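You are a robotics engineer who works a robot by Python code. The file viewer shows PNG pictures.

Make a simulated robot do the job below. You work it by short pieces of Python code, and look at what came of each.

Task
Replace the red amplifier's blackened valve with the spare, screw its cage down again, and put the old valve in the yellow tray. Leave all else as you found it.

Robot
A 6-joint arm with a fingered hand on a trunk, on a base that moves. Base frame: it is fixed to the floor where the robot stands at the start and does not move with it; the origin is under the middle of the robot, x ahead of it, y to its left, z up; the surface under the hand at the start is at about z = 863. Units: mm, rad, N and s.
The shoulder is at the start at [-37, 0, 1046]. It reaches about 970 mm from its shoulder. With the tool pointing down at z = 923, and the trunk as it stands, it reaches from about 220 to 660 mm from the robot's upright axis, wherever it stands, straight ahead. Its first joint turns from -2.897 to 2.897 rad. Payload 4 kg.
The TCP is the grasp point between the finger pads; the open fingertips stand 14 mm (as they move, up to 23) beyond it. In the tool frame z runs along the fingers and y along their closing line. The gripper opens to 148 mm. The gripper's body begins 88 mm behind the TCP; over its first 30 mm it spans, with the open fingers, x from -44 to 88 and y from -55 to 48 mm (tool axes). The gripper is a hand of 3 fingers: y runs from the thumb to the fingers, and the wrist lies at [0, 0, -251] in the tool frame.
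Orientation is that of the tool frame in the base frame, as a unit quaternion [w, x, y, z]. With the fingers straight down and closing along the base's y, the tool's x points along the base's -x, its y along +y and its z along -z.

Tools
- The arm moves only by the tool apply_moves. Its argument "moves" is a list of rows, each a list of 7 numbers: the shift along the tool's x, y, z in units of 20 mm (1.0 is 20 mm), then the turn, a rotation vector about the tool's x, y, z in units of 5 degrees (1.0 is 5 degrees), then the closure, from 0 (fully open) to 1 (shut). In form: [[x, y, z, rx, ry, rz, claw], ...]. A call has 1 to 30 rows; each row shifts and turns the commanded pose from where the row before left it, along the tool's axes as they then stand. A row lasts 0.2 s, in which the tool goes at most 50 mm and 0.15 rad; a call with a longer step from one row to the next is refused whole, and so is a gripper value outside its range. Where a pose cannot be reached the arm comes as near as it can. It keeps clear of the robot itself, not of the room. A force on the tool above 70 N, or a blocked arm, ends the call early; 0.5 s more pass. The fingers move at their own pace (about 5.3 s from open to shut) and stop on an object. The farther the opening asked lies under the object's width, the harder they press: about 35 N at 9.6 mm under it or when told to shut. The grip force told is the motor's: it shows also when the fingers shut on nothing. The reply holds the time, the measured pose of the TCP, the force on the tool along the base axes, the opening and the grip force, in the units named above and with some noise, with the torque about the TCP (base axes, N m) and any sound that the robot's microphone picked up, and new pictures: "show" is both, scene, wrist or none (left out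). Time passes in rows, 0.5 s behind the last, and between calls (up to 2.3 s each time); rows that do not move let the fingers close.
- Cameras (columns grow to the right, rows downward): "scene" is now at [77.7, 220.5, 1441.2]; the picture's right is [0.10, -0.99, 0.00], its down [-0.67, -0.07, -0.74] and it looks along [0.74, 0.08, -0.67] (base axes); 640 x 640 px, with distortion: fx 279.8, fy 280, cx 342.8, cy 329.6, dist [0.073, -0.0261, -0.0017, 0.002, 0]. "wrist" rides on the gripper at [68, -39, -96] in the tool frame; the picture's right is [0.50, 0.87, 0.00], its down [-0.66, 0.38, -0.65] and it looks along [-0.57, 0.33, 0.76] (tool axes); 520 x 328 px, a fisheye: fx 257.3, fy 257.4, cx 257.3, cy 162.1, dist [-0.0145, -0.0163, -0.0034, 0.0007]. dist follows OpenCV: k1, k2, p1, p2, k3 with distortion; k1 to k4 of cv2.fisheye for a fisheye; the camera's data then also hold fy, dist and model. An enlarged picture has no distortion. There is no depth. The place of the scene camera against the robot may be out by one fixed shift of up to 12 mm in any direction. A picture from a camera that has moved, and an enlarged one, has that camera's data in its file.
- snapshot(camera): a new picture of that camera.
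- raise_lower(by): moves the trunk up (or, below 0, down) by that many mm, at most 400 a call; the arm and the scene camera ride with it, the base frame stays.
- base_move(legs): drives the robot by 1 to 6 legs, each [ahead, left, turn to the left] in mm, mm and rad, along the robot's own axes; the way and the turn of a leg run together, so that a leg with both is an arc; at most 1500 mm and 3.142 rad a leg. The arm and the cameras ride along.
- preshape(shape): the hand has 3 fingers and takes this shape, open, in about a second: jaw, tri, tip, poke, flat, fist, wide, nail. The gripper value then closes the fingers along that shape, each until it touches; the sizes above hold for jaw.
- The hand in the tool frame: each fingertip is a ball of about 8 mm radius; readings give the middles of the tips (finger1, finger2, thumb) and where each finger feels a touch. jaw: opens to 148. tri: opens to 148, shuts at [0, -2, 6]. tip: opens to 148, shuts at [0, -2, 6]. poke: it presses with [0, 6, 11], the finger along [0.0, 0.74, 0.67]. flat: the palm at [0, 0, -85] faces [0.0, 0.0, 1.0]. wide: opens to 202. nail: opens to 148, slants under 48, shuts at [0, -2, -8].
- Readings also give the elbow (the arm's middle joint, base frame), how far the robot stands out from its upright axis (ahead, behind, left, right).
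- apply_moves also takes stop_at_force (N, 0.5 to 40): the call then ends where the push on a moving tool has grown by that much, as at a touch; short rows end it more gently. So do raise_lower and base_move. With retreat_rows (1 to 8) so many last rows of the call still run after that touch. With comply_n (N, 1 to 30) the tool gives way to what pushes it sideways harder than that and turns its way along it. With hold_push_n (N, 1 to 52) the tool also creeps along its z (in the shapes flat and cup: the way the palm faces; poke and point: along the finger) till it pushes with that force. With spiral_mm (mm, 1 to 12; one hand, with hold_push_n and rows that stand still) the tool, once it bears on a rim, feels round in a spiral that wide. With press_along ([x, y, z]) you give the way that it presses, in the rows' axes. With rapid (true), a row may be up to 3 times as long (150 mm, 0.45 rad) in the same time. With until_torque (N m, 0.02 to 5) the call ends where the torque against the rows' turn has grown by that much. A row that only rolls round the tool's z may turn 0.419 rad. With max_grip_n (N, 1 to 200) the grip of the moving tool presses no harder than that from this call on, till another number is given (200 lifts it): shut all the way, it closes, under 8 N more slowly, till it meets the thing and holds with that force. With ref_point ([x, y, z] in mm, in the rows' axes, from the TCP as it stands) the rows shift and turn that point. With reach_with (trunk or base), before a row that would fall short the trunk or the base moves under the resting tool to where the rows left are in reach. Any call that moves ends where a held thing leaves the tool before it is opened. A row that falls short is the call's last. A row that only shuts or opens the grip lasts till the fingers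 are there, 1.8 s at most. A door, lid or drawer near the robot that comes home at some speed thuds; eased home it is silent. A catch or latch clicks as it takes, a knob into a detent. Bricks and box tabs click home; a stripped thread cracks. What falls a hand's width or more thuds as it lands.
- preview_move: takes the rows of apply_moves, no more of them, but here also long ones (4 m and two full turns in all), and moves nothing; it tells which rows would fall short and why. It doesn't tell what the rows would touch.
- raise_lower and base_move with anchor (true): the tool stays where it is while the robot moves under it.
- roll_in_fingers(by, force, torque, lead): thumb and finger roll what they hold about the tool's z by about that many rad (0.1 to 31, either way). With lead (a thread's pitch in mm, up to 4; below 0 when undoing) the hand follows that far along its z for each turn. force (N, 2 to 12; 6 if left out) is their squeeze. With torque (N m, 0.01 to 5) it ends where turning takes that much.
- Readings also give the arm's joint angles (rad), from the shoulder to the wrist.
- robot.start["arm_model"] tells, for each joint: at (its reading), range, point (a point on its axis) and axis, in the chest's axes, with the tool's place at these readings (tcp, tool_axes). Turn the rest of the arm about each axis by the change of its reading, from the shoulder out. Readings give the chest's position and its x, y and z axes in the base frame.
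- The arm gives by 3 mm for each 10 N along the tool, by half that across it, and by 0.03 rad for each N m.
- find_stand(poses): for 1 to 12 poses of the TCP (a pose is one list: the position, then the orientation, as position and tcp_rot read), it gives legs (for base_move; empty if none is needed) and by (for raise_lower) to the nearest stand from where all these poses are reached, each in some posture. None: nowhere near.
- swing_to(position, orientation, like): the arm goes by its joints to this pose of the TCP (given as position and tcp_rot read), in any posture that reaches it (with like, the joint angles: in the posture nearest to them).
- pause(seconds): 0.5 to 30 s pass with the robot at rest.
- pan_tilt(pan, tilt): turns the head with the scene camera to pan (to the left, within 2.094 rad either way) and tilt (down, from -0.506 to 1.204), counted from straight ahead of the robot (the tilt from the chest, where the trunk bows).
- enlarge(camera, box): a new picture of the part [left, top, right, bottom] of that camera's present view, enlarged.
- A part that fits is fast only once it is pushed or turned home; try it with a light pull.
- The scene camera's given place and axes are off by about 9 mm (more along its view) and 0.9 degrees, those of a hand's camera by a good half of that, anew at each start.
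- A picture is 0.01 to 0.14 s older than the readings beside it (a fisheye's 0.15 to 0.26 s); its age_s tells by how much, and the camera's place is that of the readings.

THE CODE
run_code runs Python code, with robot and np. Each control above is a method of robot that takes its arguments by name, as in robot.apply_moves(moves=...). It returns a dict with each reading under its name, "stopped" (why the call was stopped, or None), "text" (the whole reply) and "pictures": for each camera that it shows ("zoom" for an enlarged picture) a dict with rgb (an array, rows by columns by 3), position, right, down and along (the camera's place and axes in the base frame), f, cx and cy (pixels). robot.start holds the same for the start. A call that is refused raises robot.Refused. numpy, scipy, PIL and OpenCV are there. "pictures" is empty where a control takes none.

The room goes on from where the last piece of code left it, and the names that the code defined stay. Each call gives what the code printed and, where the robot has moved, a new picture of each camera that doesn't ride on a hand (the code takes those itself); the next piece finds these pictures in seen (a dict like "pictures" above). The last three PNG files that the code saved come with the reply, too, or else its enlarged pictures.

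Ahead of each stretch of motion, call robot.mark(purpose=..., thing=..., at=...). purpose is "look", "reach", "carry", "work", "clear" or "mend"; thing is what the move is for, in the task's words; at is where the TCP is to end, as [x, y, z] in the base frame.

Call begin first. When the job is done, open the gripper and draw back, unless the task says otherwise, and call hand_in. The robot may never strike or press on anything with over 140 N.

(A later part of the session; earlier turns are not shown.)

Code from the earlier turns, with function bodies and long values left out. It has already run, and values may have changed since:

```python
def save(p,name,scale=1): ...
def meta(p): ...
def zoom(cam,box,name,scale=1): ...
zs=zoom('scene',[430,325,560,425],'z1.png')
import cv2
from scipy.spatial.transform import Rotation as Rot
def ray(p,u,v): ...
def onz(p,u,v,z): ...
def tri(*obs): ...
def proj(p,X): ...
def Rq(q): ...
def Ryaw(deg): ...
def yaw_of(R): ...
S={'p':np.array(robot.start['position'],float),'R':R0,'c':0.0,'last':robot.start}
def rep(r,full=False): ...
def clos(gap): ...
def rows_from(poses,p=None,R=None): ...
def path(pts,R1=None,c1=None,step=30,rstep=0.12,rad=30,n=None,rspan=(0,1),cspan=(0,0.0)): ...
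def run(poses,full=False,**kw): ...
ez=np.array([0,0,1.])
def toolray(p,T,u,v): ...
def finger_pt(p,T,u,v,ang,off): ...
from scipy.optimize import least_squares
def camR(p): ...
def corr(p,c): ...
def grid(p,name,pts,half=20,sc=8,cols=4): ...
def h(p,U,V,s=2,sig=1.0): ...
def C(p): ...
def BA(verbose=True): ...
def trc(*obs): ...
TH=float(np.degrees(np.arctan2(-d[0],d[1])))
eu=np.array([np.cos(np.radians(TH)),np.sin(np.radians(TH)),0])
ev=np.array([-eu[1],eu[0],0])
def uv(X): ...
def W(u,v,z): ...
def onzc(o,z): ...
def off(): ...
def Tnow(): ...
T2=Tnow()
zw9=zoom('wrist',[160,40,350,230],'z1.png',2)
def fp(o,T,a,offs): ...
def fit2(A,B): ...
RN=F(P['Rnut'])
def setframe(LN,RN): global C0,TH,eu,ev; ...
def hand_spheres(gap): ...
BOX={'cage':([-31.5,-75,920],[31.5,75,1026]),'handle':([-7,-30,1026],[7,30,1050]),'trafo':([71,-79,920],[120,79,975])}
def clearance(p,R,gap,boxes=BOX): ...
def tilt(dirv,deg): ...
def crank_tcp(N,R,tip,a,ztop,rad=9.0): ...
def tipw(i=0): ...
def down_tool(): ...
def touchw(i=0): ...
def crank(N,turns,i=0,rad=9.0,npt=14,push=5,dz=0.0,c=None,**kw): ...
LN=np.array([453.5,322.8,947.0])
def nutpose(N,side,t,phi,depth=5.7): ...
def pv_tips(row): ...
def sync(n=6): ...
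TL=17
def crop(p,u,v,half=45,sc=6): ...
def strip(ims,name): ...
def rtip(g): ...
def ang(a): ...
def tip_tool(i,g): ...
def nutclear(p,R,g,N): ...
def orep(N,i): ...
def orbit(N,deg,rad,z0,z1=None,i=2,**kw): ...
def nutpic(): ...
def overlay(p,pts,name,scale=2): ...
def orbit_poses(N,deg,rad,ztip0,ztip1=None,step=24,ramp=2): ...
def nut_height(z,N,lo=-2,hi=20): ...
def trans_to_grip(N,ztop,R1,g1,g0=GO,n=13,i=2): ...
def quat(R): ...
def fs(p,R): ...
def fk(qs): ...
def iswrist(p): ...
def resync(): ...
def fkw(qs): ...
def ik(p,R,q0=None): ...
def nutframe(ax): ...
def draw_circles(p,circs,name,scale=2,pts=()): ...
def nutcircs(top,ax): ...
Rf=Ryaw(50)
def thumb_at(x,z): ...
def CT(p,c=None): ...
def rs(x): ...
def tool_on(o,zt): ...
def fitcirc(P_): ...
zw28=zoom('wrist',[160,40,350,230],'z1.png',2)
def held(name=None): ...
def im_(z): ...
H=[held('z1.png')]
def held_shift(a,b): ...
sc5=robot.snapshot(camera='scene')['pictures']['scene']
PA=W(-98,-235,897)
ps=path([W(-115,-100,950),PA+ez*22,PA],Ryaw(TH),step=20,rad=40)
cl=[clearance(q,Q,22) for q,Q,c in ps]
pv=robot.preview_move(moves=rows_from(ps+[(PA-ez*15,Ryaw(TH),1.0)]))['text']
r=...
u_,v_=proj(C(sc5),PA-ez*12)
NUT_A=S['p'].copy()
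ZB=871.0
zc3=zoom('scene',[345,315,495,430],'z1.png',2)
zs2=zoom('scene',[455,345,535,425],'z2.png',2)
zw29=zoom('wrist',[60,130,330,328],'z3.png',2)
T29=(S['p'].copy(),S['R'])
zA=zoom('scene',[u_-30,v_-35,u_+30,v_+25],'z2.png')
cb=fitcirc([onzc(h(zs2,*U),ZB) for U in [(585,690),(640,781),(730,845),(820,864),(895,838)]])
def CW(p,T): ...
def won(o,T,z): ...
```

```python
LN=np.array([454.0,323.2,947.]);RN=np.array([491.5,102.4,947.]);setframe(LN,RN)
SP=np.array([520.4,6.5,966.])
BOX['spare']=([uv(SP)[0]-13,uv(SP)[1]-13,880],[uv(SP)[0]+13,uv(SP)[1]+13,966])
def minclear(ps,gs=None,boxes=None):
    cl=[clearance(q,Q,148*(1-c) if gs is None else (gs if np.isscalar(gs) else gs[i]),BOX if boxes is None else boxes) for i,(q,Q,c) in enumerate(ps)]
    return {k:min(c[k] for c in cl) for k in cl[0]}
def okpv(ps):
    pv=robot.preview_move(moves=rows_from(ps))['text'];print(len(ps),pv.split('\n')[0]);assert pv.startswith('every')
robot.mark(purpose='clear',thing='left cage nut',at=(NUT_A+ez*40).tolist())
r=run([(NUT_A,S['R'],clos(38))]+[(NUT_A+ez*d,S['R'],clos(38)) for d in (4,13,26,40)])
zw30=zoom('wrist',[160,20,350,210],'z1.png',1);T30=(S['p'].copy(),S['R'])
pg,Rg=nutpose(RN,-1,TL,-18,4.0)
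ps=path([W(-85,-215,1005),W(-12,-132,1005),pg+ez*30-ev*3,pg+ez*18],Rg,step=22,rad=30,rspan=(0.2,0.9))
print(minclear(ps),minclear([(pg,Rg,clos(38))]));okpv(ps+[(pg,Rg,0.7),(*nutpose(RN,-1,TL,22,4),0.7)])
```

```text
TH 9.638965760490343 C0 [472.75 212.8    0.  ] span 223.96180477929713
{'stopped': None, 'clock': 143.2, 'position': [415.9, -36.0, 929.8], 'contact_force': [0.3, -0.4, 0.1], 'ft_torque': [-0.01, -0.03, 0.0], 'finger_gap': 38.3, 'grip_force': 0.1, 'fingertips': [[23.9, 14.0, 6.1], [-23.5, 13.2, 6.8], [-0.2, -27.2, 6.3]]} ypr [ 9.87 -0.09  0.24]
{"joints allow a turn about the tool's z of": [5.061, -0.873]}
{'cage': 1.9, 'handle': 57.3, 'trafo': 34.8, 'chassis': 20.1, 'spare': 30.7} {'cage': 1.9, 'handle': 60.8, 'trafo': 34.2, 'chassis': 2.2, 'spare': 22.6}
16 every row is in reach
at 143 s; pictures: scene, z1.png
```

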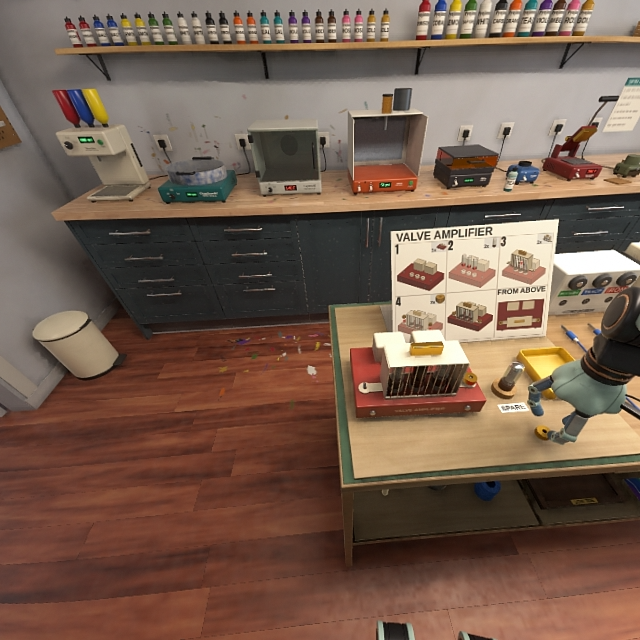

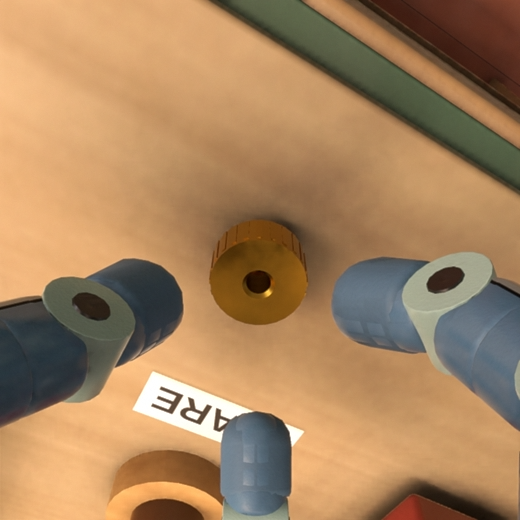

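```python
NA=won(h(zw30,257.5,283,1),T30,889);print(NA)
pg,Rg=nutpose(RN,-1,TL,-16,4.2)
ps=path([W(-85,-215,1005),W(-12,-132,1005),pg+ez*30-ev*3,pg+ez*18],Rg,step=22,rad=30,rspan=(0.2,0.9))
print(minclear(ps))
robot.mark(purpose='reach',thing='right cage nut',at=pg.tolist())
r=run(ps)
zw31=zoom('wrist',[160,40,350,230],'z1.png',1)
print(proj(CW(zw31,(S['p'],S['R'])),RN))
r=run([(pg+ez*d,Rg,clos(38)) for d in (14,9,4,0)],stop_at_force=4)
zw32=zoom('wrist',[160,40,350,230],'z2.png',2)
print(proj(CW(zw32,(S['p'],S['R'])),RN)*2,[tipw(i)-RN for i in range(3)])
```

```text
[416.23 -35.73 889.  ]
{'cage': 3.0, 'handle': 59.0, 'trafo': 34.0, 'chassis': 19.9, 'spare': 29.2}
{'stopped': None, 'clock': 146.3, 'position': [490.8, 99.2, 967.6], 'contact_force': [1.1, 0.4, -0.1], 'ft_torque': [-0.01, 0.02, 0.03], 'finger_gap': 38.3, 'grip_force': 0.0, 'fingertips': [[23.9, 14.0, 6.1], [-23.5, 13.2, 6.8], [-0.2, -27.2, 6.3]]} ypr [-6.09 -1.94 16.71]
{"joints allow a turn about the tool's z of": [4.712, -1.047]}
[241.39 257.37]
{'stopped': None, 'clock': 147.5, 'position': [492.4, 100.7, 949.5], 'contact_force': [-0.5, -0.2, -0.9], 'ft_torque': [0.0, -0.01, 0.05], 'finger_gap': 38.3, 'grip_force': 0.0, 'fingertips': [[23.9, 14.0, 6.1], [-23.5, 13.2, 6.8], [-0.2, -27.2, 6.3]]} ypr [-6.09 -1.94 16.71]
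{"joints allow a turn about the tool's z of": [4.712, -1.047]}
[522.26 628.25] [array([-21.16,  16.03,   0.67]), array([25.88, 10.2 , -0.15]), array([ -1.57, -25.79, -11.4 ])]
at 147 s; pictures: scene, z1.png, z2.png
```

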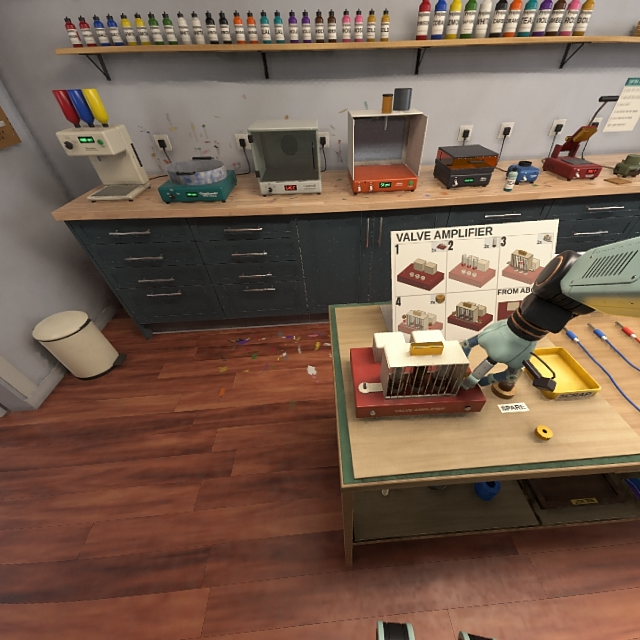

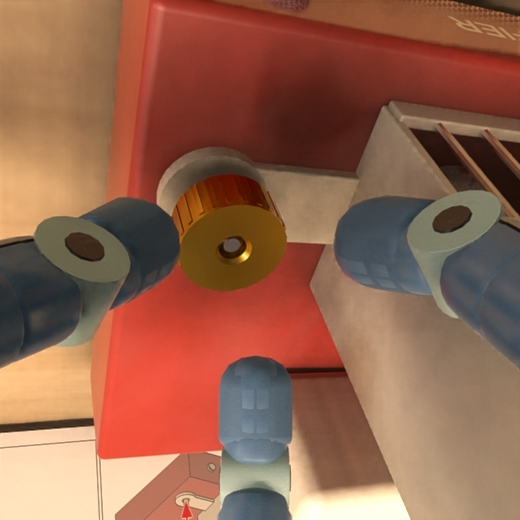

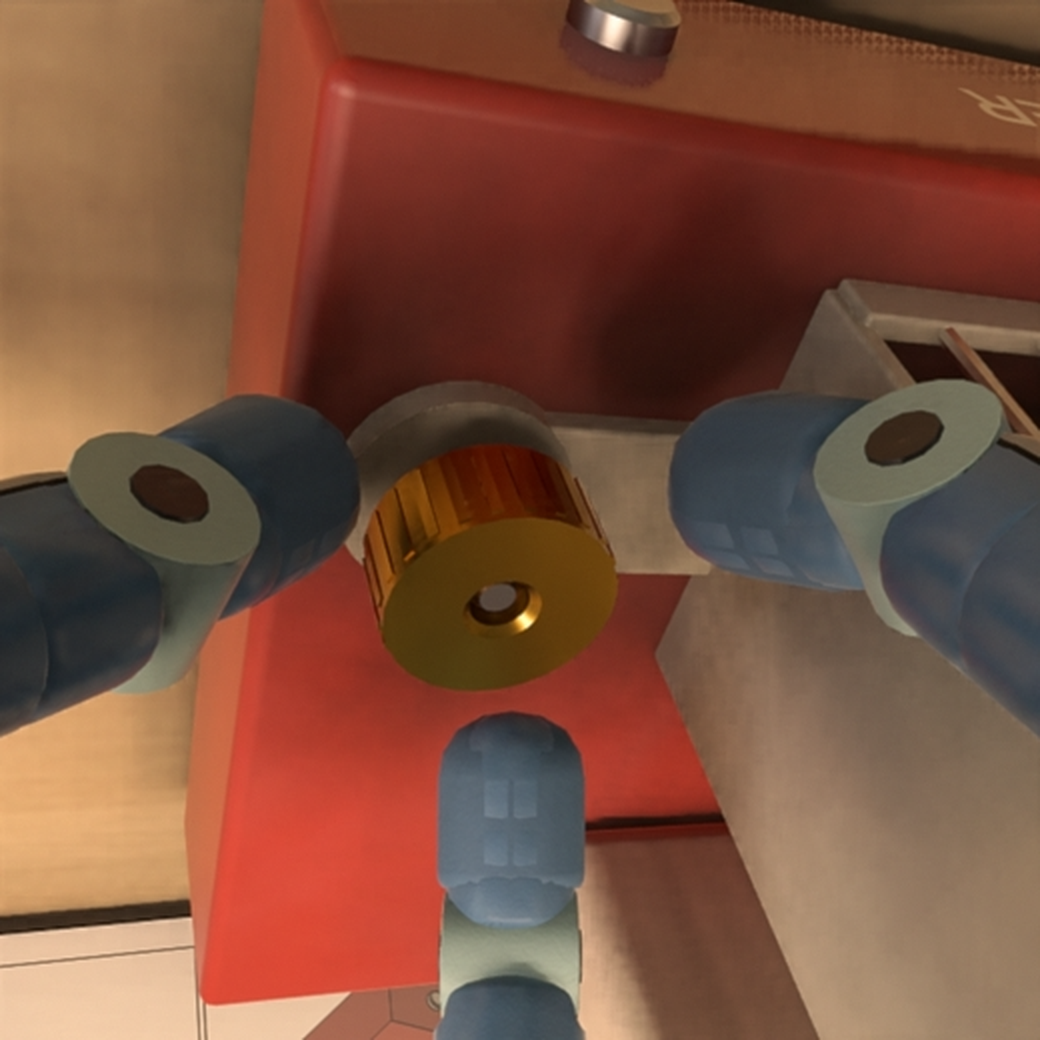

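```python
from scipy.ndimage import map_coordinates as mc
def edge_pts(q,c,rr,ax=ez,win=5,angs=np.arange(0,360,6)):
    im=cv2.GaussianBlur(q['rgb'].astype(np.float32),(0,0),0.7);im=np.sqrt(im+4);a,b,e=nutframe(ax);c2=proj(q,c);out=[]
    for t in np.radians(angs):
        U=proj(q,c+rr*(b*np.cos(t)+e*np.sin(t)));n=(U-c2)/np.linalg.norm(U-c2);s=np.arange(-win,win+.01,0.25);X=U+np.outer(s,n)
        v=np.array([mc(im[...,k],[X[:,1],X[:,0]],order=1) for k in range(3)]).T;g=np.linalg.norm(v[4:]-v[:-4],axis=1);i=g.argmax()
        if 0<i<len(g)-1 and g[i]>0.35: out.append(X[i+2])
    return np.array(out)
def fit_top(q,uv0,z0,rr=12.45):
    """centre of a level circle of known radius; returns (centre on plane z0, radius there, centre by size)"""
    c=onz(q,*uv0,z0);r_=rr
    for win in (6,3.5):
        E=np.array([onz(q,*U,z0) for U in edge_pts(q,c,r_,win=win)])[:,:2]
        s=least_squares(lambda x:np.linalg.norm(E-x[:2],axis=1)-x[2],[*c[:2],r_],loss='cauchy',f_scale=0.08);c=np.r_[s.x[:2],z0];r_=s.x[2]
    o=np.array(q['position']);return c,round(float(r_),2),o+(c-o)*rr/r_,int((np.abs(s.fun)<0.15).sum())
print('floor',fit_top(CW(zw28,(np.array([0,0,16.7]),Rf)),(250,313),18))
print('held on board',fit_top(CW(H[-1],(NUT_A,Ryaw(TH))),(245.5,315),889))
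print('A',fit_top(CW(zw30,T30),(257.5,283),889))
print('L',fit_top(CW(zw9,T2),(253,316),947))
print('R',fit_top(CW(zw32,(S['p'],S['R'])),(251.3,304),947),off())
print('R',fit_top(CW(zw31,(pg+ez*18,Rg)),(234,249),947))
```

```text
floor (array([ 0.81, -2.4 , 18.  ]), 12.3, array([ 1.01, -1.49, 16.82]), 54)
held on board (array([417.5 , -35.26, 889.  ]), 12.61, array([416.69, -35.89, 890.25]), 52)
A (array([416.39, -35.41, 889.  ]), 12.5, array([416.16, -35.59, 889.52]), 42)
L (array([443.29, 319.48, 947.  ]), 12.44, array([443.33, 319.47, 946.94]), 51)
R (array([489.32,  99.03, 947.  ]), 12.07, array([491.59, 100.73, 944.38]), 45) [1.09 0.04 0.96]
R (array([489.96,  99.76, 947.  ]), 12.13, array([491.9 , 101.22, 944.3 ]), 46)
at 147 s; pictures: none, as the robot has not moved
```

```python
RN=np.array([491.5,100.8,944.8]);setframe(LN-ev*1.0,RN)
robot.mark(purpose='work',thing='right cage nut',at=nutpose(RN,-1,TL,20,4.7)[0].tolist())
pg,Rg=nutpose(RN,-1,TL,-16,4.7)
r=run([(pg,Rg,clos(36))]+[(pg,Rg,1.0)]*2,max_grip_n=18)
k0=held()
r=run([(*nutpose(RN,-1,TL,ph,4.7),1.0) for ph in (-13,-10,-7)],until_torque=0.8)
k1=held()
if not r['stopped'] and np.linalg.norm(r['contact_force'])<8:
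    r=run([(*nutpose(RN,-1,TL,ph,4.7),1.0) for ph in (-2,4,10,16,20)],until_torque=0.8)
k2=held();strip([im_(z) for z in (k0,k1,k2)],'z1.png')
print(fit_top(CW(k2,(S['p'],S['R'])),proj(CW(k2,(S['p'],S['R'])),RN),RN[2]))
```

```text
TH 9.570604900899122 C0 [472.83 211.51   0.  ] span 224.53937642824323
{'stopped': None, 'clock': 149.0, 'position': [493.1, 99.7, 947.4], 'contact_force': [0.2, 0.4, 0.7], 'ft_torque': [-0.05, -0.01, 0.03], 'finger_gap': 22.7, 'grip_force': 12.9, 'fingertips': [[16.8, 9.4, 5.5], [-14.6, 8.7, 5.2], [0.5, -17.9, 5.0]]} ypr [-6.09 -1.93 16.6 ]
{'mean force': [-0.15, 0.6, 0.18], 'touch': [[11.2, 6.9, 5.2], [-11.0, 6.2, 5.1], [-0.1, -12.9, 7.2]], "joints allow a turn about the tool's z of": [4.712, -1.047]}
{'stopped': None, 'clock': 150.1, 'position': [493.1, 99.8, 947.2], 'contact_force': [0.5, 0.4, -0.8], 'ft_torque': [-0.06, -0.01, 0.01], 'finger_gap': 22.7, 'grip_force': 12.5, 'fingertips': [[15.5, 8.6, 5.6], [-16.0, 8.6, 5.7], [0.5, -17.9, 5.0]]} ypr [ 2.35  0.58 16.78]
{'touch': [[11.3, 7.9, 5.0], [-10.8, 6.5, 4.9], [0.5, -12.2, 7.2]], "joints allow a turn about the tool's z of": [4.887, -1.047]}
{'stopped': None, 'clock': 151.4, 'position': [494.3, 98.7, 946.5], 'contact_force': [0.2, -0.9, 0.7], 'ft_torque': [-0.06, 0.0, 0.0], 'finger_gap': 23.3, 'grip_force': 12.5, 'fingertips': [[15.4, 8.7, 6.2], [-14.3, 9.3, 4.9], [0.5, -17.9, 5.0]]} ypr [28.29  8.41 14.87]
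{'touch': [[11.5, 7.9, 5.1], [-11.1, 7.4, 4.1], [-0.2, -11.9, 5.8]], "joints allow a turn about the tool's z of": [5.236, -0.524]}
(array([491.65, 101.71, 944.8 ]), 12.62, array([491.29, 100.47, 945.92]), 42)
at 151 s; pictures: scene, z1.png
```

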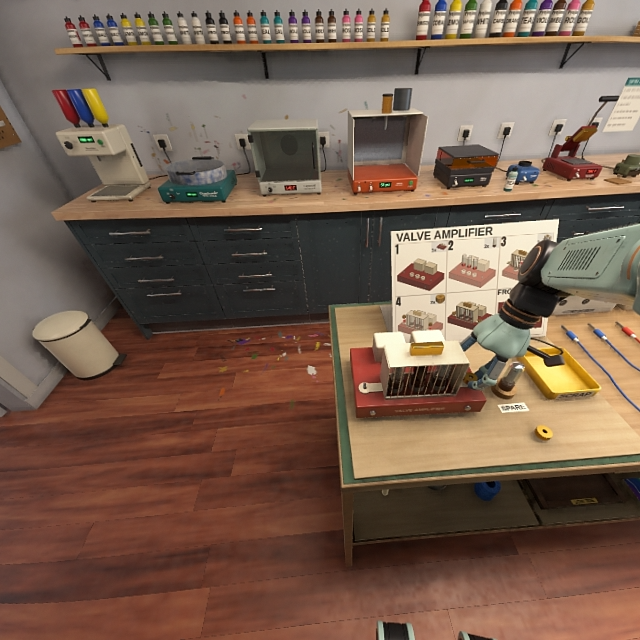

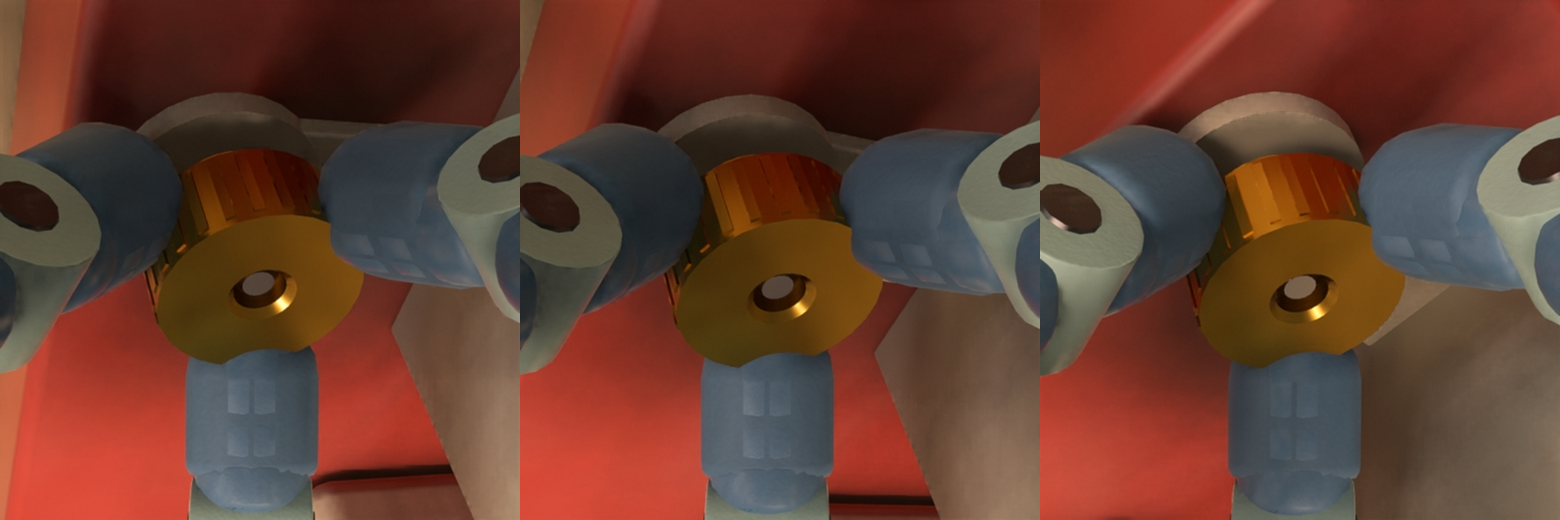

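```python
RN=np.array([491.4,100.6,945.3])
BOX['spare']=([uv(SP)[0]-13,uv(SP)[1]-13,880],[uv(SP)[0]+13,uv(SP)[1]+13,966])
GR=120
def to_orbit_R(ph0,t0_,dep,zt,a1=190,g0=33,n=19):
    p_rel,R_rel=nutpose(RN,-1,t0_,ph0,dep)
    t0=p_rel+R_rel.apply(tip_tool(0,g0))-RN;a0=np.degrees(np.arctan2(t0[1],t0[0]))%360;ps=[];gs=[]
    for k in range(1,n+1):
        s=k/n;g=g0+(GR-g0)*s
        R=Rot.from_euler('z',ph0+(-53-ph0)*s**1.3,degrees=True)*tilt(-ev,t0_*(1-min(1,s*1.2)))*Ryaw(TH)
        X=RN+ang(a0+(a1-a0)*min(1,s*1.8))*25+ez*(t0[2]+(zt-t0[2])*s**2)
        ps.append((X-R.apply(tip_tool(0,g)),R,clos(g)));gs.append(g)
    return ps,gs
ps,gs=to_orbit_R(18,TL,4.0,-6.5)
ps=[(S['p']+ez*0.4,S['R'],clos(31))]+[(*nutpose(RN,-1,TL,18,4.0),clos(33))]+ps;gs=[31,33]+gs
print(minclear(ps,gs),[min(nutclear(q,Q,g,RN),nutclear(q,Q,g-5,RN)) for (q,Q,c),g in zip(ps,gs)])
Ro=ps[-1][1]
orb=[(RN+ang(a)*20-ez*6.5-Ro.apply(tip_tool(0,GR)),Ro,clos(GR)) for a in range(0,360,45)];print(minclear(orb))
okpv(ps+orb)
m=minclear(ps,gs);assert m['cage']>2 and m['spare']>7
robot.mark(purpose='work',thing='right cage nut',at=ps[-1][0].tolist())
r=run(ps);print([tipw(i)-RN for i in range(3)],off())
def nutpicR(): return robot.enlarge(camera='scene',box=[458,365,486,393])['pictures']['zoom']
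imR=[nutpicR()];zoom('scene',[440,320,580,440],'z1.png',2);zoom('wrist',[240,20,460,240],'z2.png',2)['f']
```

```text
{'cage': 3.8, 'handle': 60.7, 'trafo': 19.5, 'chassis': 0.7, 'spare': -9.3} [-2.7, -1.5, 0.2, 0.5, 0.8, 1.1, 1.3, 1.4, 1.5, 1.6, 1.8, 1.9, 2.1, 2.2, 2.4, 2.6, 2.7, 2.9, 3.1, 3.3, 3.5]
{'cage': 8.1, 'handle': 66.8, 'trafo': 49.5, 'chassis': 5.7, 'spare': 14.4}
29 every row is in reach
Traceback (most recent call last):
  File "code61", line 20, in <module>
    m=minclear(ps,gs);assert m['cage']>2 and m['spare']>7
                             ^^^^^^^^^^^^^^^^^^^^^^^^^^^^
AssertionError
at 151 s; pictures: scene
```

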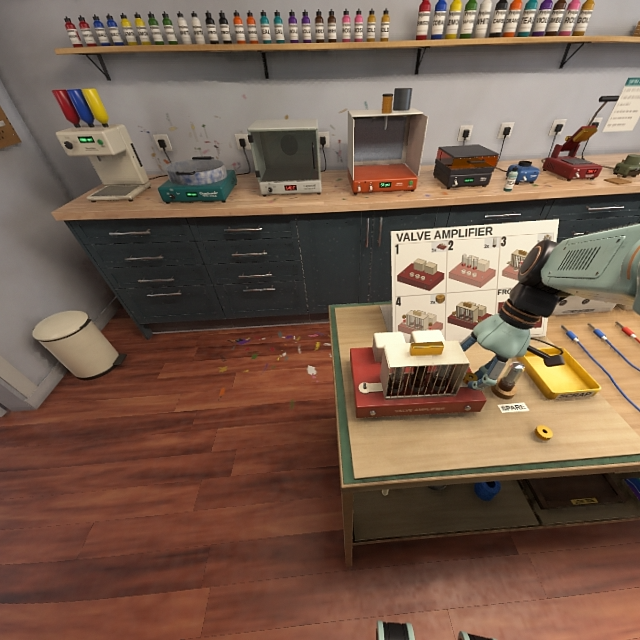

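```python
import itertools
def to_orbit_R(ph0,t0_,dep,zt,a1=190,sr=0.6,sg=0.0,st=0.8,rr=25,g0=33,n=22):
    p_rel,R_rel=nutpose(RN,-1,t0_,ph0,dep)
    t0=p_rel+R_rel.apply(tip_tool(0,g0))-RN;a0=np.degrees(np.arctan2(t0[1],t0[0]))%360;ps=[];gs=[]
    for k in range(1,n+1):
        s=k/n;g=np.interp(s,[0,sg+1e-6,1],[g0,g0+sg*30,GR])
        R=Rot.from_euler('z',ph0+(-53-ph0)*min(1,s/sr),degrees=True)*tilt(-ev,t0_*(1-min(1,s/st)))*Ryaw(TH)
        X=RN+ang(a0+(a1-a0)*min(1,s/sr))*rr+ez*(t0[2]+(zt-t0[2])*s**2)
        ps.append((X-R.apply(tip_tool(0,g)),R,clos(g)));gs.append(g)
    return ps,gs
res=[]
for a1,sr,sg,st in itertools.product((140,155,170,190),(0.45,0.6),(0.0,0.25),(0.6,1.0)):
    ps,gs=to_orbit_R(18,TL,4.0,-6.5,a1,sr,sg,st);m=minclear(ps[1:],gs[1:]);nc=min(min(nutclear(q,Q,g,RN),nutclear(q,Q,g-4,RN)) for (q,Q,c),g in zip(ps[1:],gs[1:]))
    res.append((min(m['cage'],m['spare']-4,nc+5),a1,sr,sg,st,m,nc))
res.sort(key=lambda x:-x[0])
for x in res[:6]: print(x)
```

```text
(4.1, 155, 0.6, 0.25, 1.0, {'cage': 4.9, 'handle': 61.7, 'trafo': 29.0, 'chassis': 3.0, 'spare': 8.3}, -0.9)
(3.5, 170, 0.6, 0.25, 0.6, {'cage': 6.3, 'handle': 61.2, 'trafo': 29.4, 'chassis': 4.1, 'spare': 8.2}, -1.5)
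(2.9000000000000004, 170, 0.6, 0.25, 1.0, {'cage': 10.1, 'handle': 64.1, 'trafo': 29.7, 'chassis': 3.5, 'spare': 6.9}, -1.5)
(2.7, 170, 0.45, 0.25, 0.6, {'cage': 3.1, 'handle': 60.6, 'trafo': 31.0, 'chassis': 4.9, 'spare': 8.2}, -2.3)
(2.7, 170, 0.45, 0.25, 1.0, {'cage': 6.0, 'handle': 63.8, 'trafo': 31.3, 'chassis': 4.3, 'spare': 7.1}, -2.3)
(1.2, 155, 0.6, 0.25, 0.6, {'cage': 1.2, 'handle': 57.6, 'trafo': 28.7, 'chassis': 3.6, 'spare': 10.6}, -0.9)
at 151 s; pictures: none, as the robot has not moved
```

```python
ps,gs=to_orbit_R(18,TL,4.0,-6.5,162,0.6,0.32,0.9,n=23)
ps=[(S['p']+ez*0.4,S['R'],clos(31))]+[(*nutpose(RN,-1,TL,18,4.0),clos(33))]+ps;gs=[31,33]+gs
m=minclear(ps,gs);print(m,min(nutclear(q,Q,g,RN) for (q,Q,c),g in zip(ps[2:],gs[2:])))
rw=np.array(rows_from(ps));print(np.radians(np.linalg.norm(rw[:,3:6],axis=1).max()*5))
okpv(ps);assert m['cage']>3 and m['spare']>9
robot.mark(purpose='work',thing='right cage nut',at=ps[-1][0].tolist())
r=run(ps);print([tipw(i)-RN for i in range(3)],off())
def nutpicR(): return robot.enlarge(camera='scene',box=[458,365,486,393])['pictures']['zoom']
imR=[nutpicR()];zoom('scene',[440,320,580,440],'z1.png',2);zw33=zoom('wrist',[240,20,460,240],'z2.png',2)
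```

```text
{'cage': 3.8, 'handle': 60.7, 'trafo': 29.1, 'chassis': 0.7, 'spare': 7.9} 1.0
0.0909319682083831
25 every row is in reach
Traceback (most recent call last):
  File "code63", line 6, in <module>
    okpv(ps);assert m['cage']>3 and m['spare']>9
                    ^^^^^^^^^^^^^^^^^^^^^^^^^^^^
AssertionError
at 151 s; pictures: scene
```

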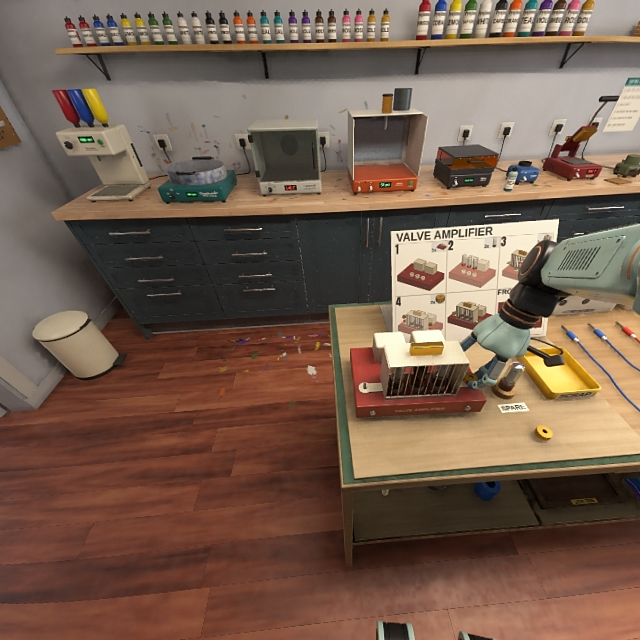

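```python
ps,gs=to_orbit_R(18,TL,4.0,-6.5,162,0.6,0.32,0.9,n=23)
for k in range(14,23):
    a=162+(120-162)*(k-13)/9;ps[k]=(ps[k][0]+(ang(a)*(25-1.5*(k-13)/9)-ang(162)*25),ps[k][1],ps[k][2])
ps=[(S['p']+ez*0.4,S['R'],clos(31))]+[(*nutpose(RN,-1,TL,18,4.0),clos(33))]+ps;gs=[31,33]+gs
m=minclear(ps,gs);print(m,minclear(ps,[g-6 for g in gs]),min(nutclear(q,Q,g,RN) for (q,Q,c),g in zip(ps[2:],gs[2:])))
okpv(ps);assert m['cage']>3 and m['spare']>12
robot.mark(purpose='work',thing='right cage nut',at=ps[-1][0].tolist())
r=run(ps);print([tipw(i)-RN for i in range(3)],off())
def nutpicR(): return robot.enlarge(camera='scene',box=[458,365,486,393])['pictures']['zoom']
imR=[nutpicR()];zoom('scene',[440,320,580,440],'z1.png',2);zw33=zoom('wrist',[240,20,460,240],'z2.png',2)
```

```text
{'cage': 3.8, 'handle': 60.7, 'trafo': 29.1, 'chassis': 0.7, 'spare': 7.9} {'cage': 5.7, 'handle': 60.7, 'trafo': 31.2, 'chassis': 1.6, 'spare': 10.2} 1.0
25 every row is in reach
Traceback (most recent call last):
  File "code64", line 7, in <module>
    okpv(ps);assert m['cage']>3 and m['spare']>12
                    ^^^^^^^^^^^^^^^^^^^^^^^^^^^^^
AssertionError
at 151 s; pictures: scene
```

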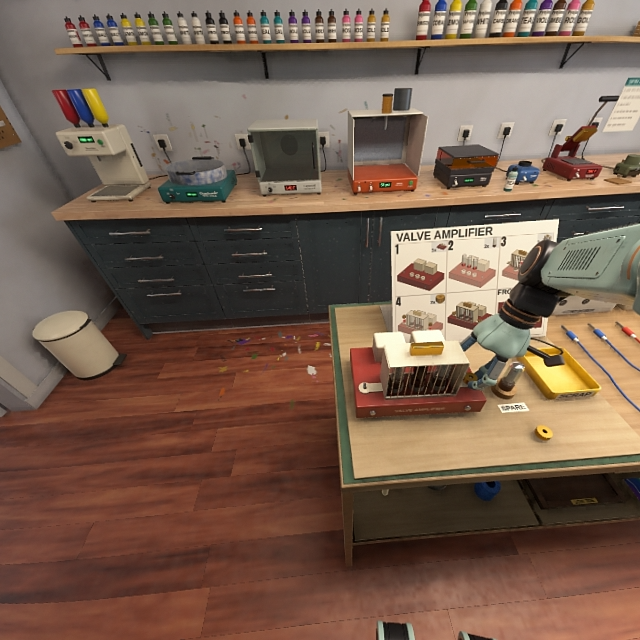

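```python
print([clearance(q,Q,g)['spare'] for (q,Q,c),g in zip(ps,gs)])
robot.mark(purpose='work',thing='right cage nut',at=ps[-1][0].tolist())
r=run(ps);print([tipw(i)-RN for i in range(3)],off())
def nutpicR(): return robot.enlarge(camera='scene',box=[458,365,486,393])['pictures']['zoom']
imR=[nutpicR()];zoom('scene',[440,320,580,440],'z1.png',2);zw33=zoom('wrist',[240,20,460,240],'z2.png',2)
```

```text
[17.7, 16.1, 13.2, 10.7, 8.8, 7.9, 9.7, 13.6, 18.8, 22.7, 26.6, 30.7, 34.8, 33.7, 25.8, 19.0, 18.8, 18.9, 19.3, 20.1, 21.3, 22.8, 24.5, 26.2, 28.2]
{'stopped': None, 'clock': 157.5, 'position': [498.7, 54.1, 943.7], 'contact_force': [-0.5, 0.2, -0.9], 'ft_torque': [0.02, -0.01, 0.04], 'finger_gap': 118.8, 'grip_force': 0.1, 'fingertips': [[58.6, 33.8, 6.2], [-58.7, 34.6, 5.3], [0.3, -68.4, 5.7]]} ypr [-43.54  -0.04   0.11]
{"joints allow a turn about the tool's z of": [3.84, -2.094]}
[array([-11.89,  18.38,  -7.69]), array([ 73.69, -61.84,  -6.88]), array([-40.03, -95.87,  -7.43])] [-0.34 -1.68 -1.3 ]
at 158 s; pictures: scene, z1.png, z2.png
```

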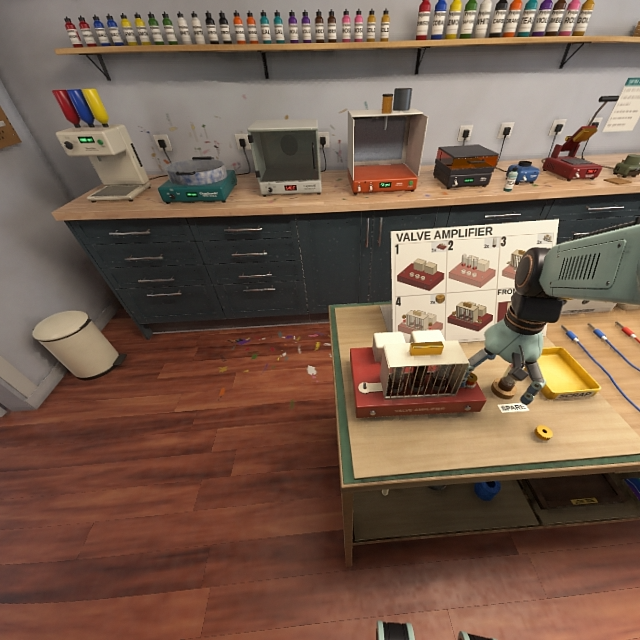

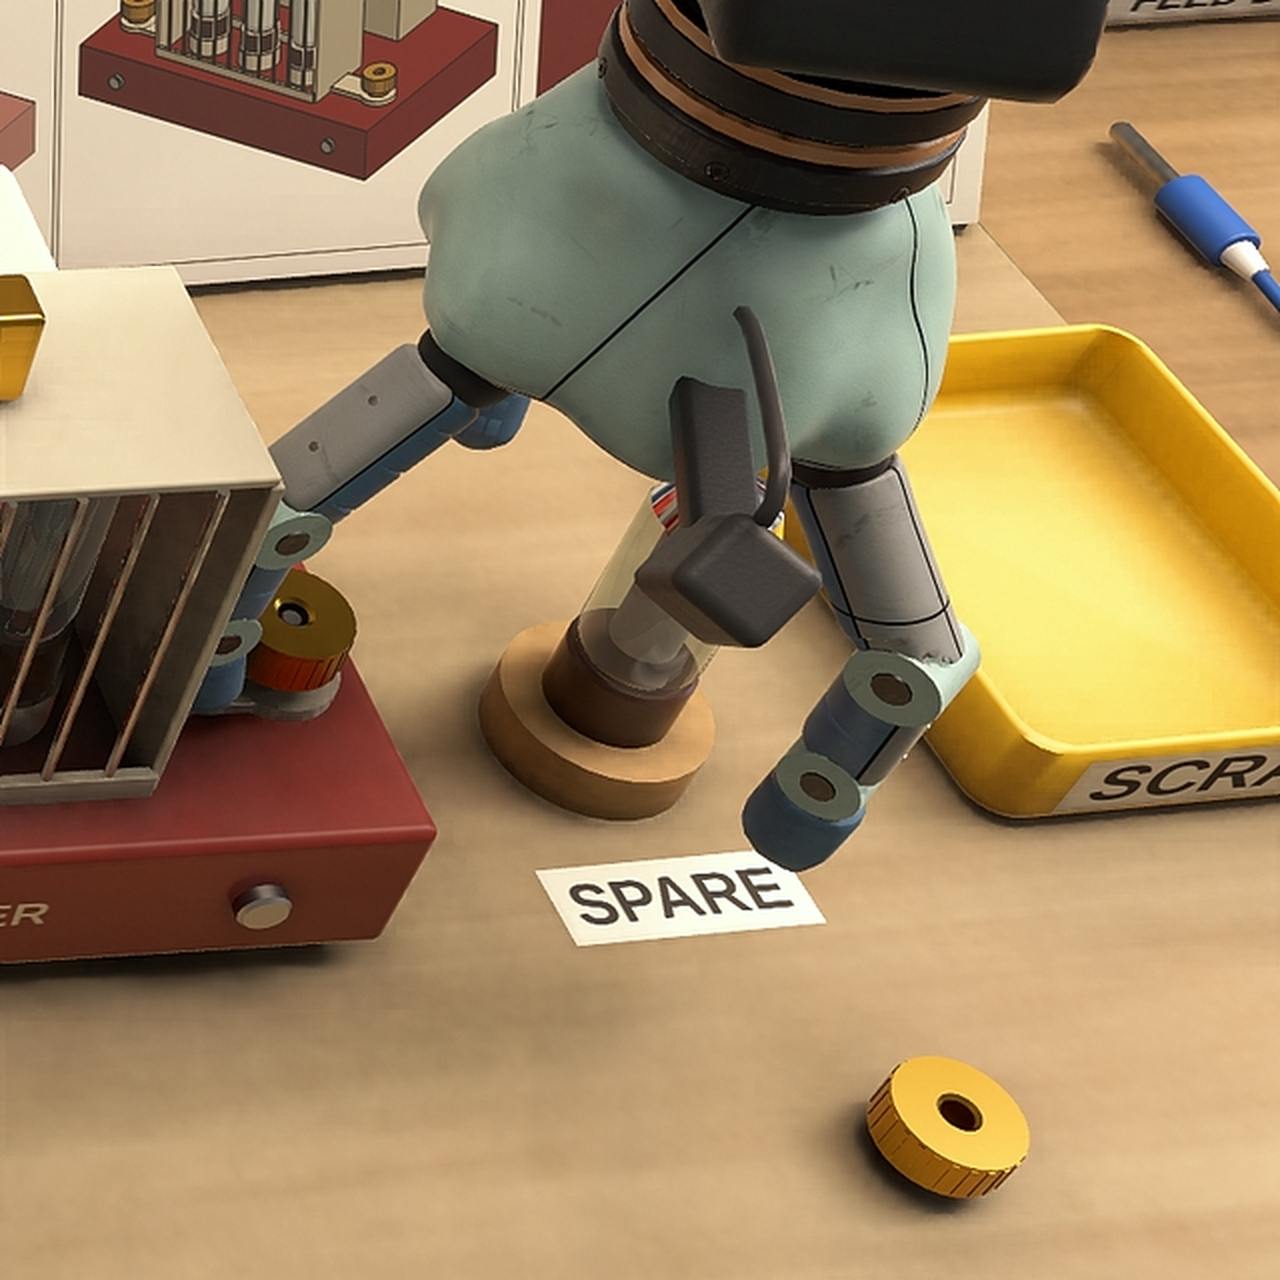

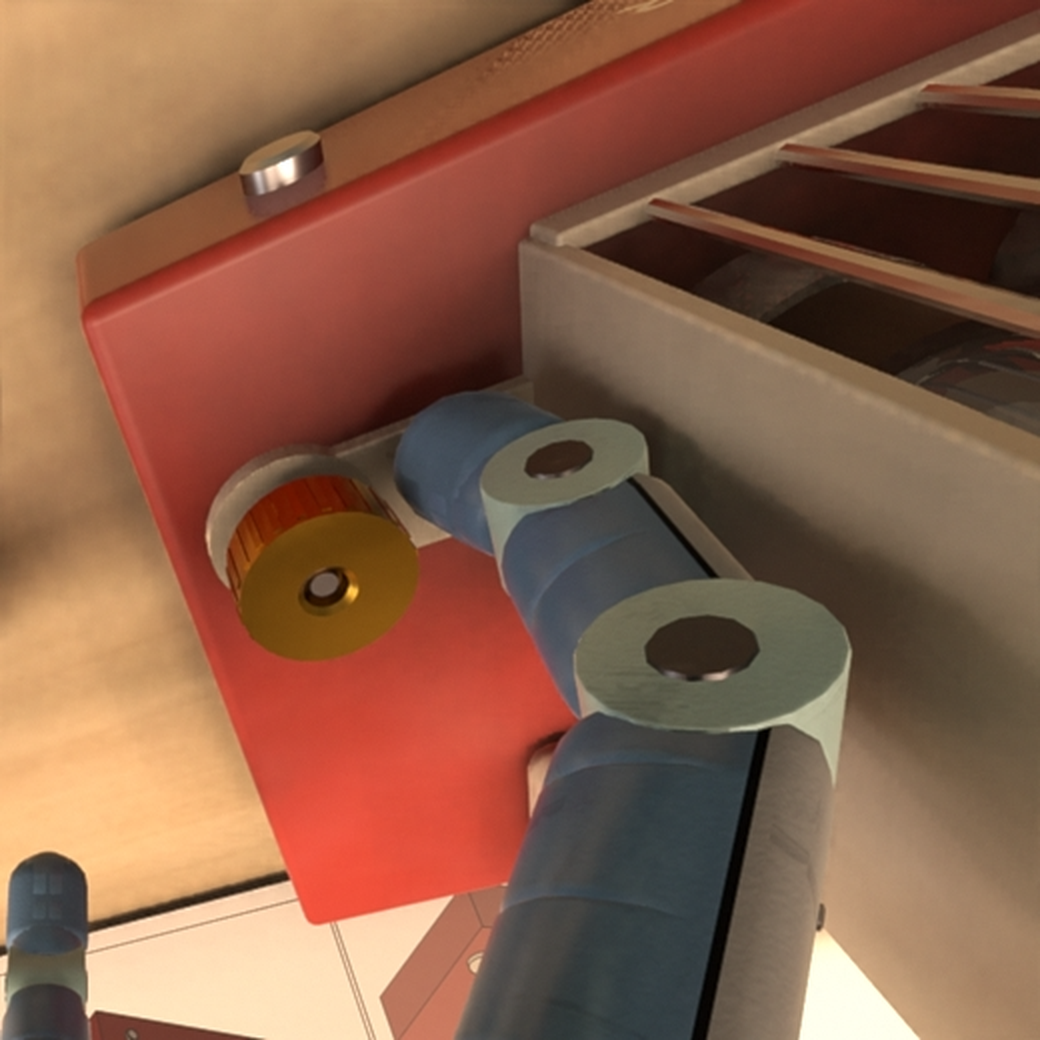

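```python
ft_=fit_top(CW(zw33,(S['p'],S['R'])),(164,295),RN[2]);print(ft_)
TIP=np.array([58.7,33.9,6.0])
N2=RN.copy();N2[:2]=(RN[:2]+ft_[2][:2])/2
robot.mark(purpose='work',thing='right cage nut',at=(RN+ang(10)*15-S['R'].apply(TIP)-ez*3).tolist())
Fr=[]
for k,dg in enumerate((70,90,90,90)):
    r=orbit(N2,dg,(15.3,14.6),939.2,i=0)
    if np.hypot(*r['contact_force'][:2])>10: break
imR.append(nutpicR());strip([im_(z) for z in imR],'z1.png')
RNs=np.array([490.6,103.84,947.]);print([nut_height(z,RNs) for z in imR])
```

```text
(array([493.31,  99.58, 945.3 ]), 12.7, array([491.98,  99.11, 947.17]), 41)
{'stopped': None, 'clock': 158.6, 'position': [494.6, 32.0, 945.3], 'contact_force': [-2.1, 0.6, -0.7], 'ft_torque': [0.0, -0.02, 0.16], 'finger_gap': 121.2, 'grip_force': 0.1, 'fingertips': [[61.5, 34.0, 5.1], [-58.7, 34.6, 5.3], [0.3, -68.4, 5.7]]} ypr [-43.43   0.06   0.15]
{'touch': [[57.8, 39.8, 3.8], None, None], "joints allow a turn about the tool's z of": [3.84, -1.92]}
  angle 183 r 18.4 z -4.9 Fr 2.1 Ft -0.7 Fz -0.7
{'stopped': None, 'clock': 159.9, 'position': [512.6, 18.9, 947.0], 'contact_force': [-1.5, -5.2, 1.8], 'ft_torque': [0.06, 0.02, 0.17], 'finger_gap': 116.6, 'grip_force': 0.1, 'fingertips': [[52.5, 30.2, 7.2], [-58.7, 34.6, 5.3], [0.3, -68.4, 5.7]]} ypr [-43.18  -0.02   0.36]
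{'touch': [[61.2, 38.3, 0.5], None, None], "joints allow a turn about the tool's z of": [4.014, -1.92]}
  angle 278 r 23.2 z -5.1 Fr 4.9 Ft -2.2 Fz 1.8
{'stopped': None, 'clock': 161.3, 'position': [526.7, 37.8, 946.2], 'contact_force': [0.9, 1.6, 1.1], 'ft_torque': [0.01, -0.01, -0.09], 'finger_gap': 123.7, 'grip_force': 0.0, 'fingertips': [[66.5, 41.2, 2.4], [-58.7, 34.6, 5.3], [0.3, -68.4, 5.7]]} ypr [-43.58   0.    -0.  ]
{'touch': [[67.8, 33.3, 2.8], None, None], "joints allow a turn about the tool's z of": [3.84, -1.92]}
  angle 42 r 20.4 z -1.5 Fr 1.7 Ft 0.6 Fz 1.1
{'stopped': None, 'clock': 162.6, 'position': [510.1, 50.2, 946.2], 'contact_force': [2.1, 3.3, 1.5], 'ft_torque': [0.07, 0.02, -0.23], 'finger_gap': 120.0, 'grip_force': 0.0, 'fingertips': [[61.0, 37.2, 4.9], [-58.7, 34.6, 5.3], [0.3, -68.4, 5.7]]} ypr [-44.3   -0.13   0.32]
{'touch': [[55.6, 32.9, 5.1], None, None], "joints allow a turn about the tool's z of": [3.84, -1.92]}
  angle 88 r 19.6 z -3.7 Fr 3.4 Ft -2.0 Fz 1.5
[(0.3, 0.37), (0.9, 0.34)]
at 163 s; pictures: scene, z1.png
```

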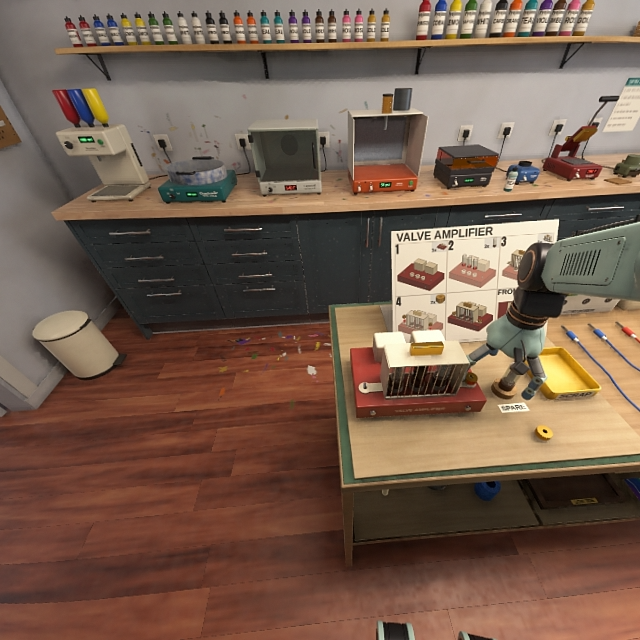

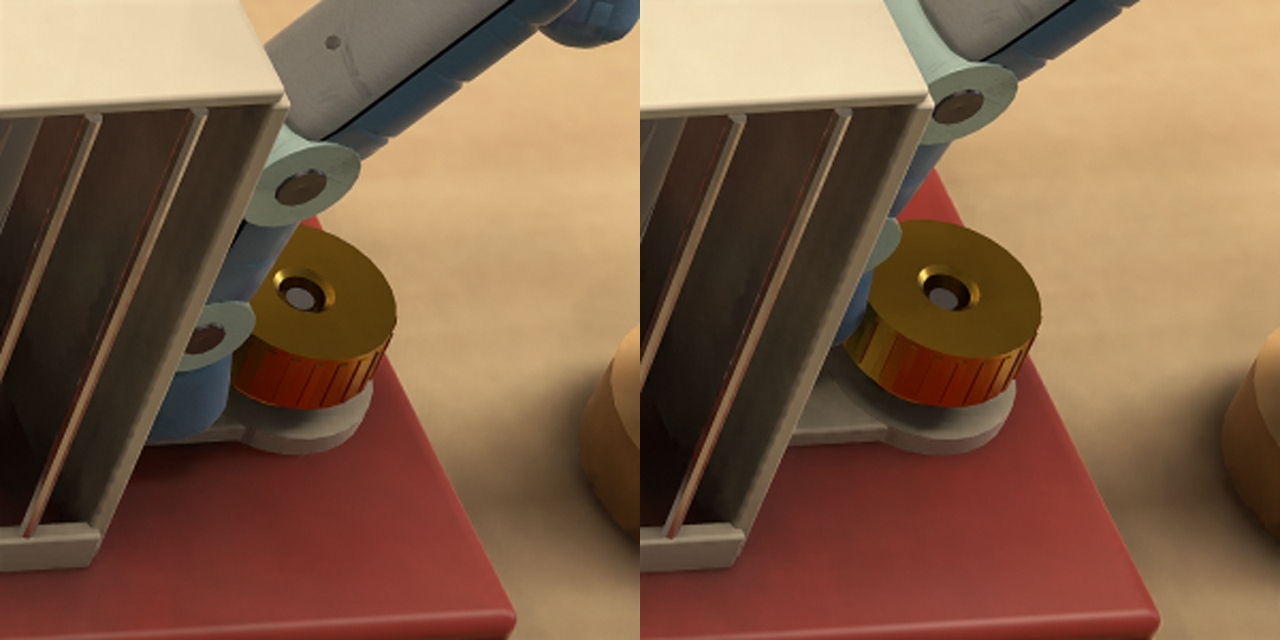

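```python
N2=N2+eu*1.2-ev*0.3
r=orbit(N2,720,(15.3,14.0),938.8,940.3,i=0)
imR.append(nutpicR());strip([im_(z) for z in imR[-2:]],'z1.png')
print([nut_height(z,RNs) for z in imR[-2:]])
zw34=zoom('wrist',[240,20,460,240],'z2.png',1)
```

```text
{'stopped': None, 'clock': 169.1, 'position': [511.3, 49.8, 946.9], 'contact_force': [2.2, 4.0, -0.3], 'ft_torque': [-0.03, -0.03, -0.23], 'finger_gap': 121.2, 'grip_force': 0.1, 'fingertips': [[58.5, 39.7, 5.5], [-58.7, 34.6, 5.3], [0.3, -68.4, 5.7]]} ypr [-44.05  -0.19   0.17]
{'touch': [[56.5, 34.8, 4.6], None, None], "joints allow a turn about the tool's z of": [3.84, -1.92]}
  angle 78 r 19.7 z -3.7 Fr 4.4 Ft -1.4 Fz -0.3
[(0.9, 0.34), (2.1, 0.32)]
at 170 s; pictures: scene, z1.png, z2.png
```

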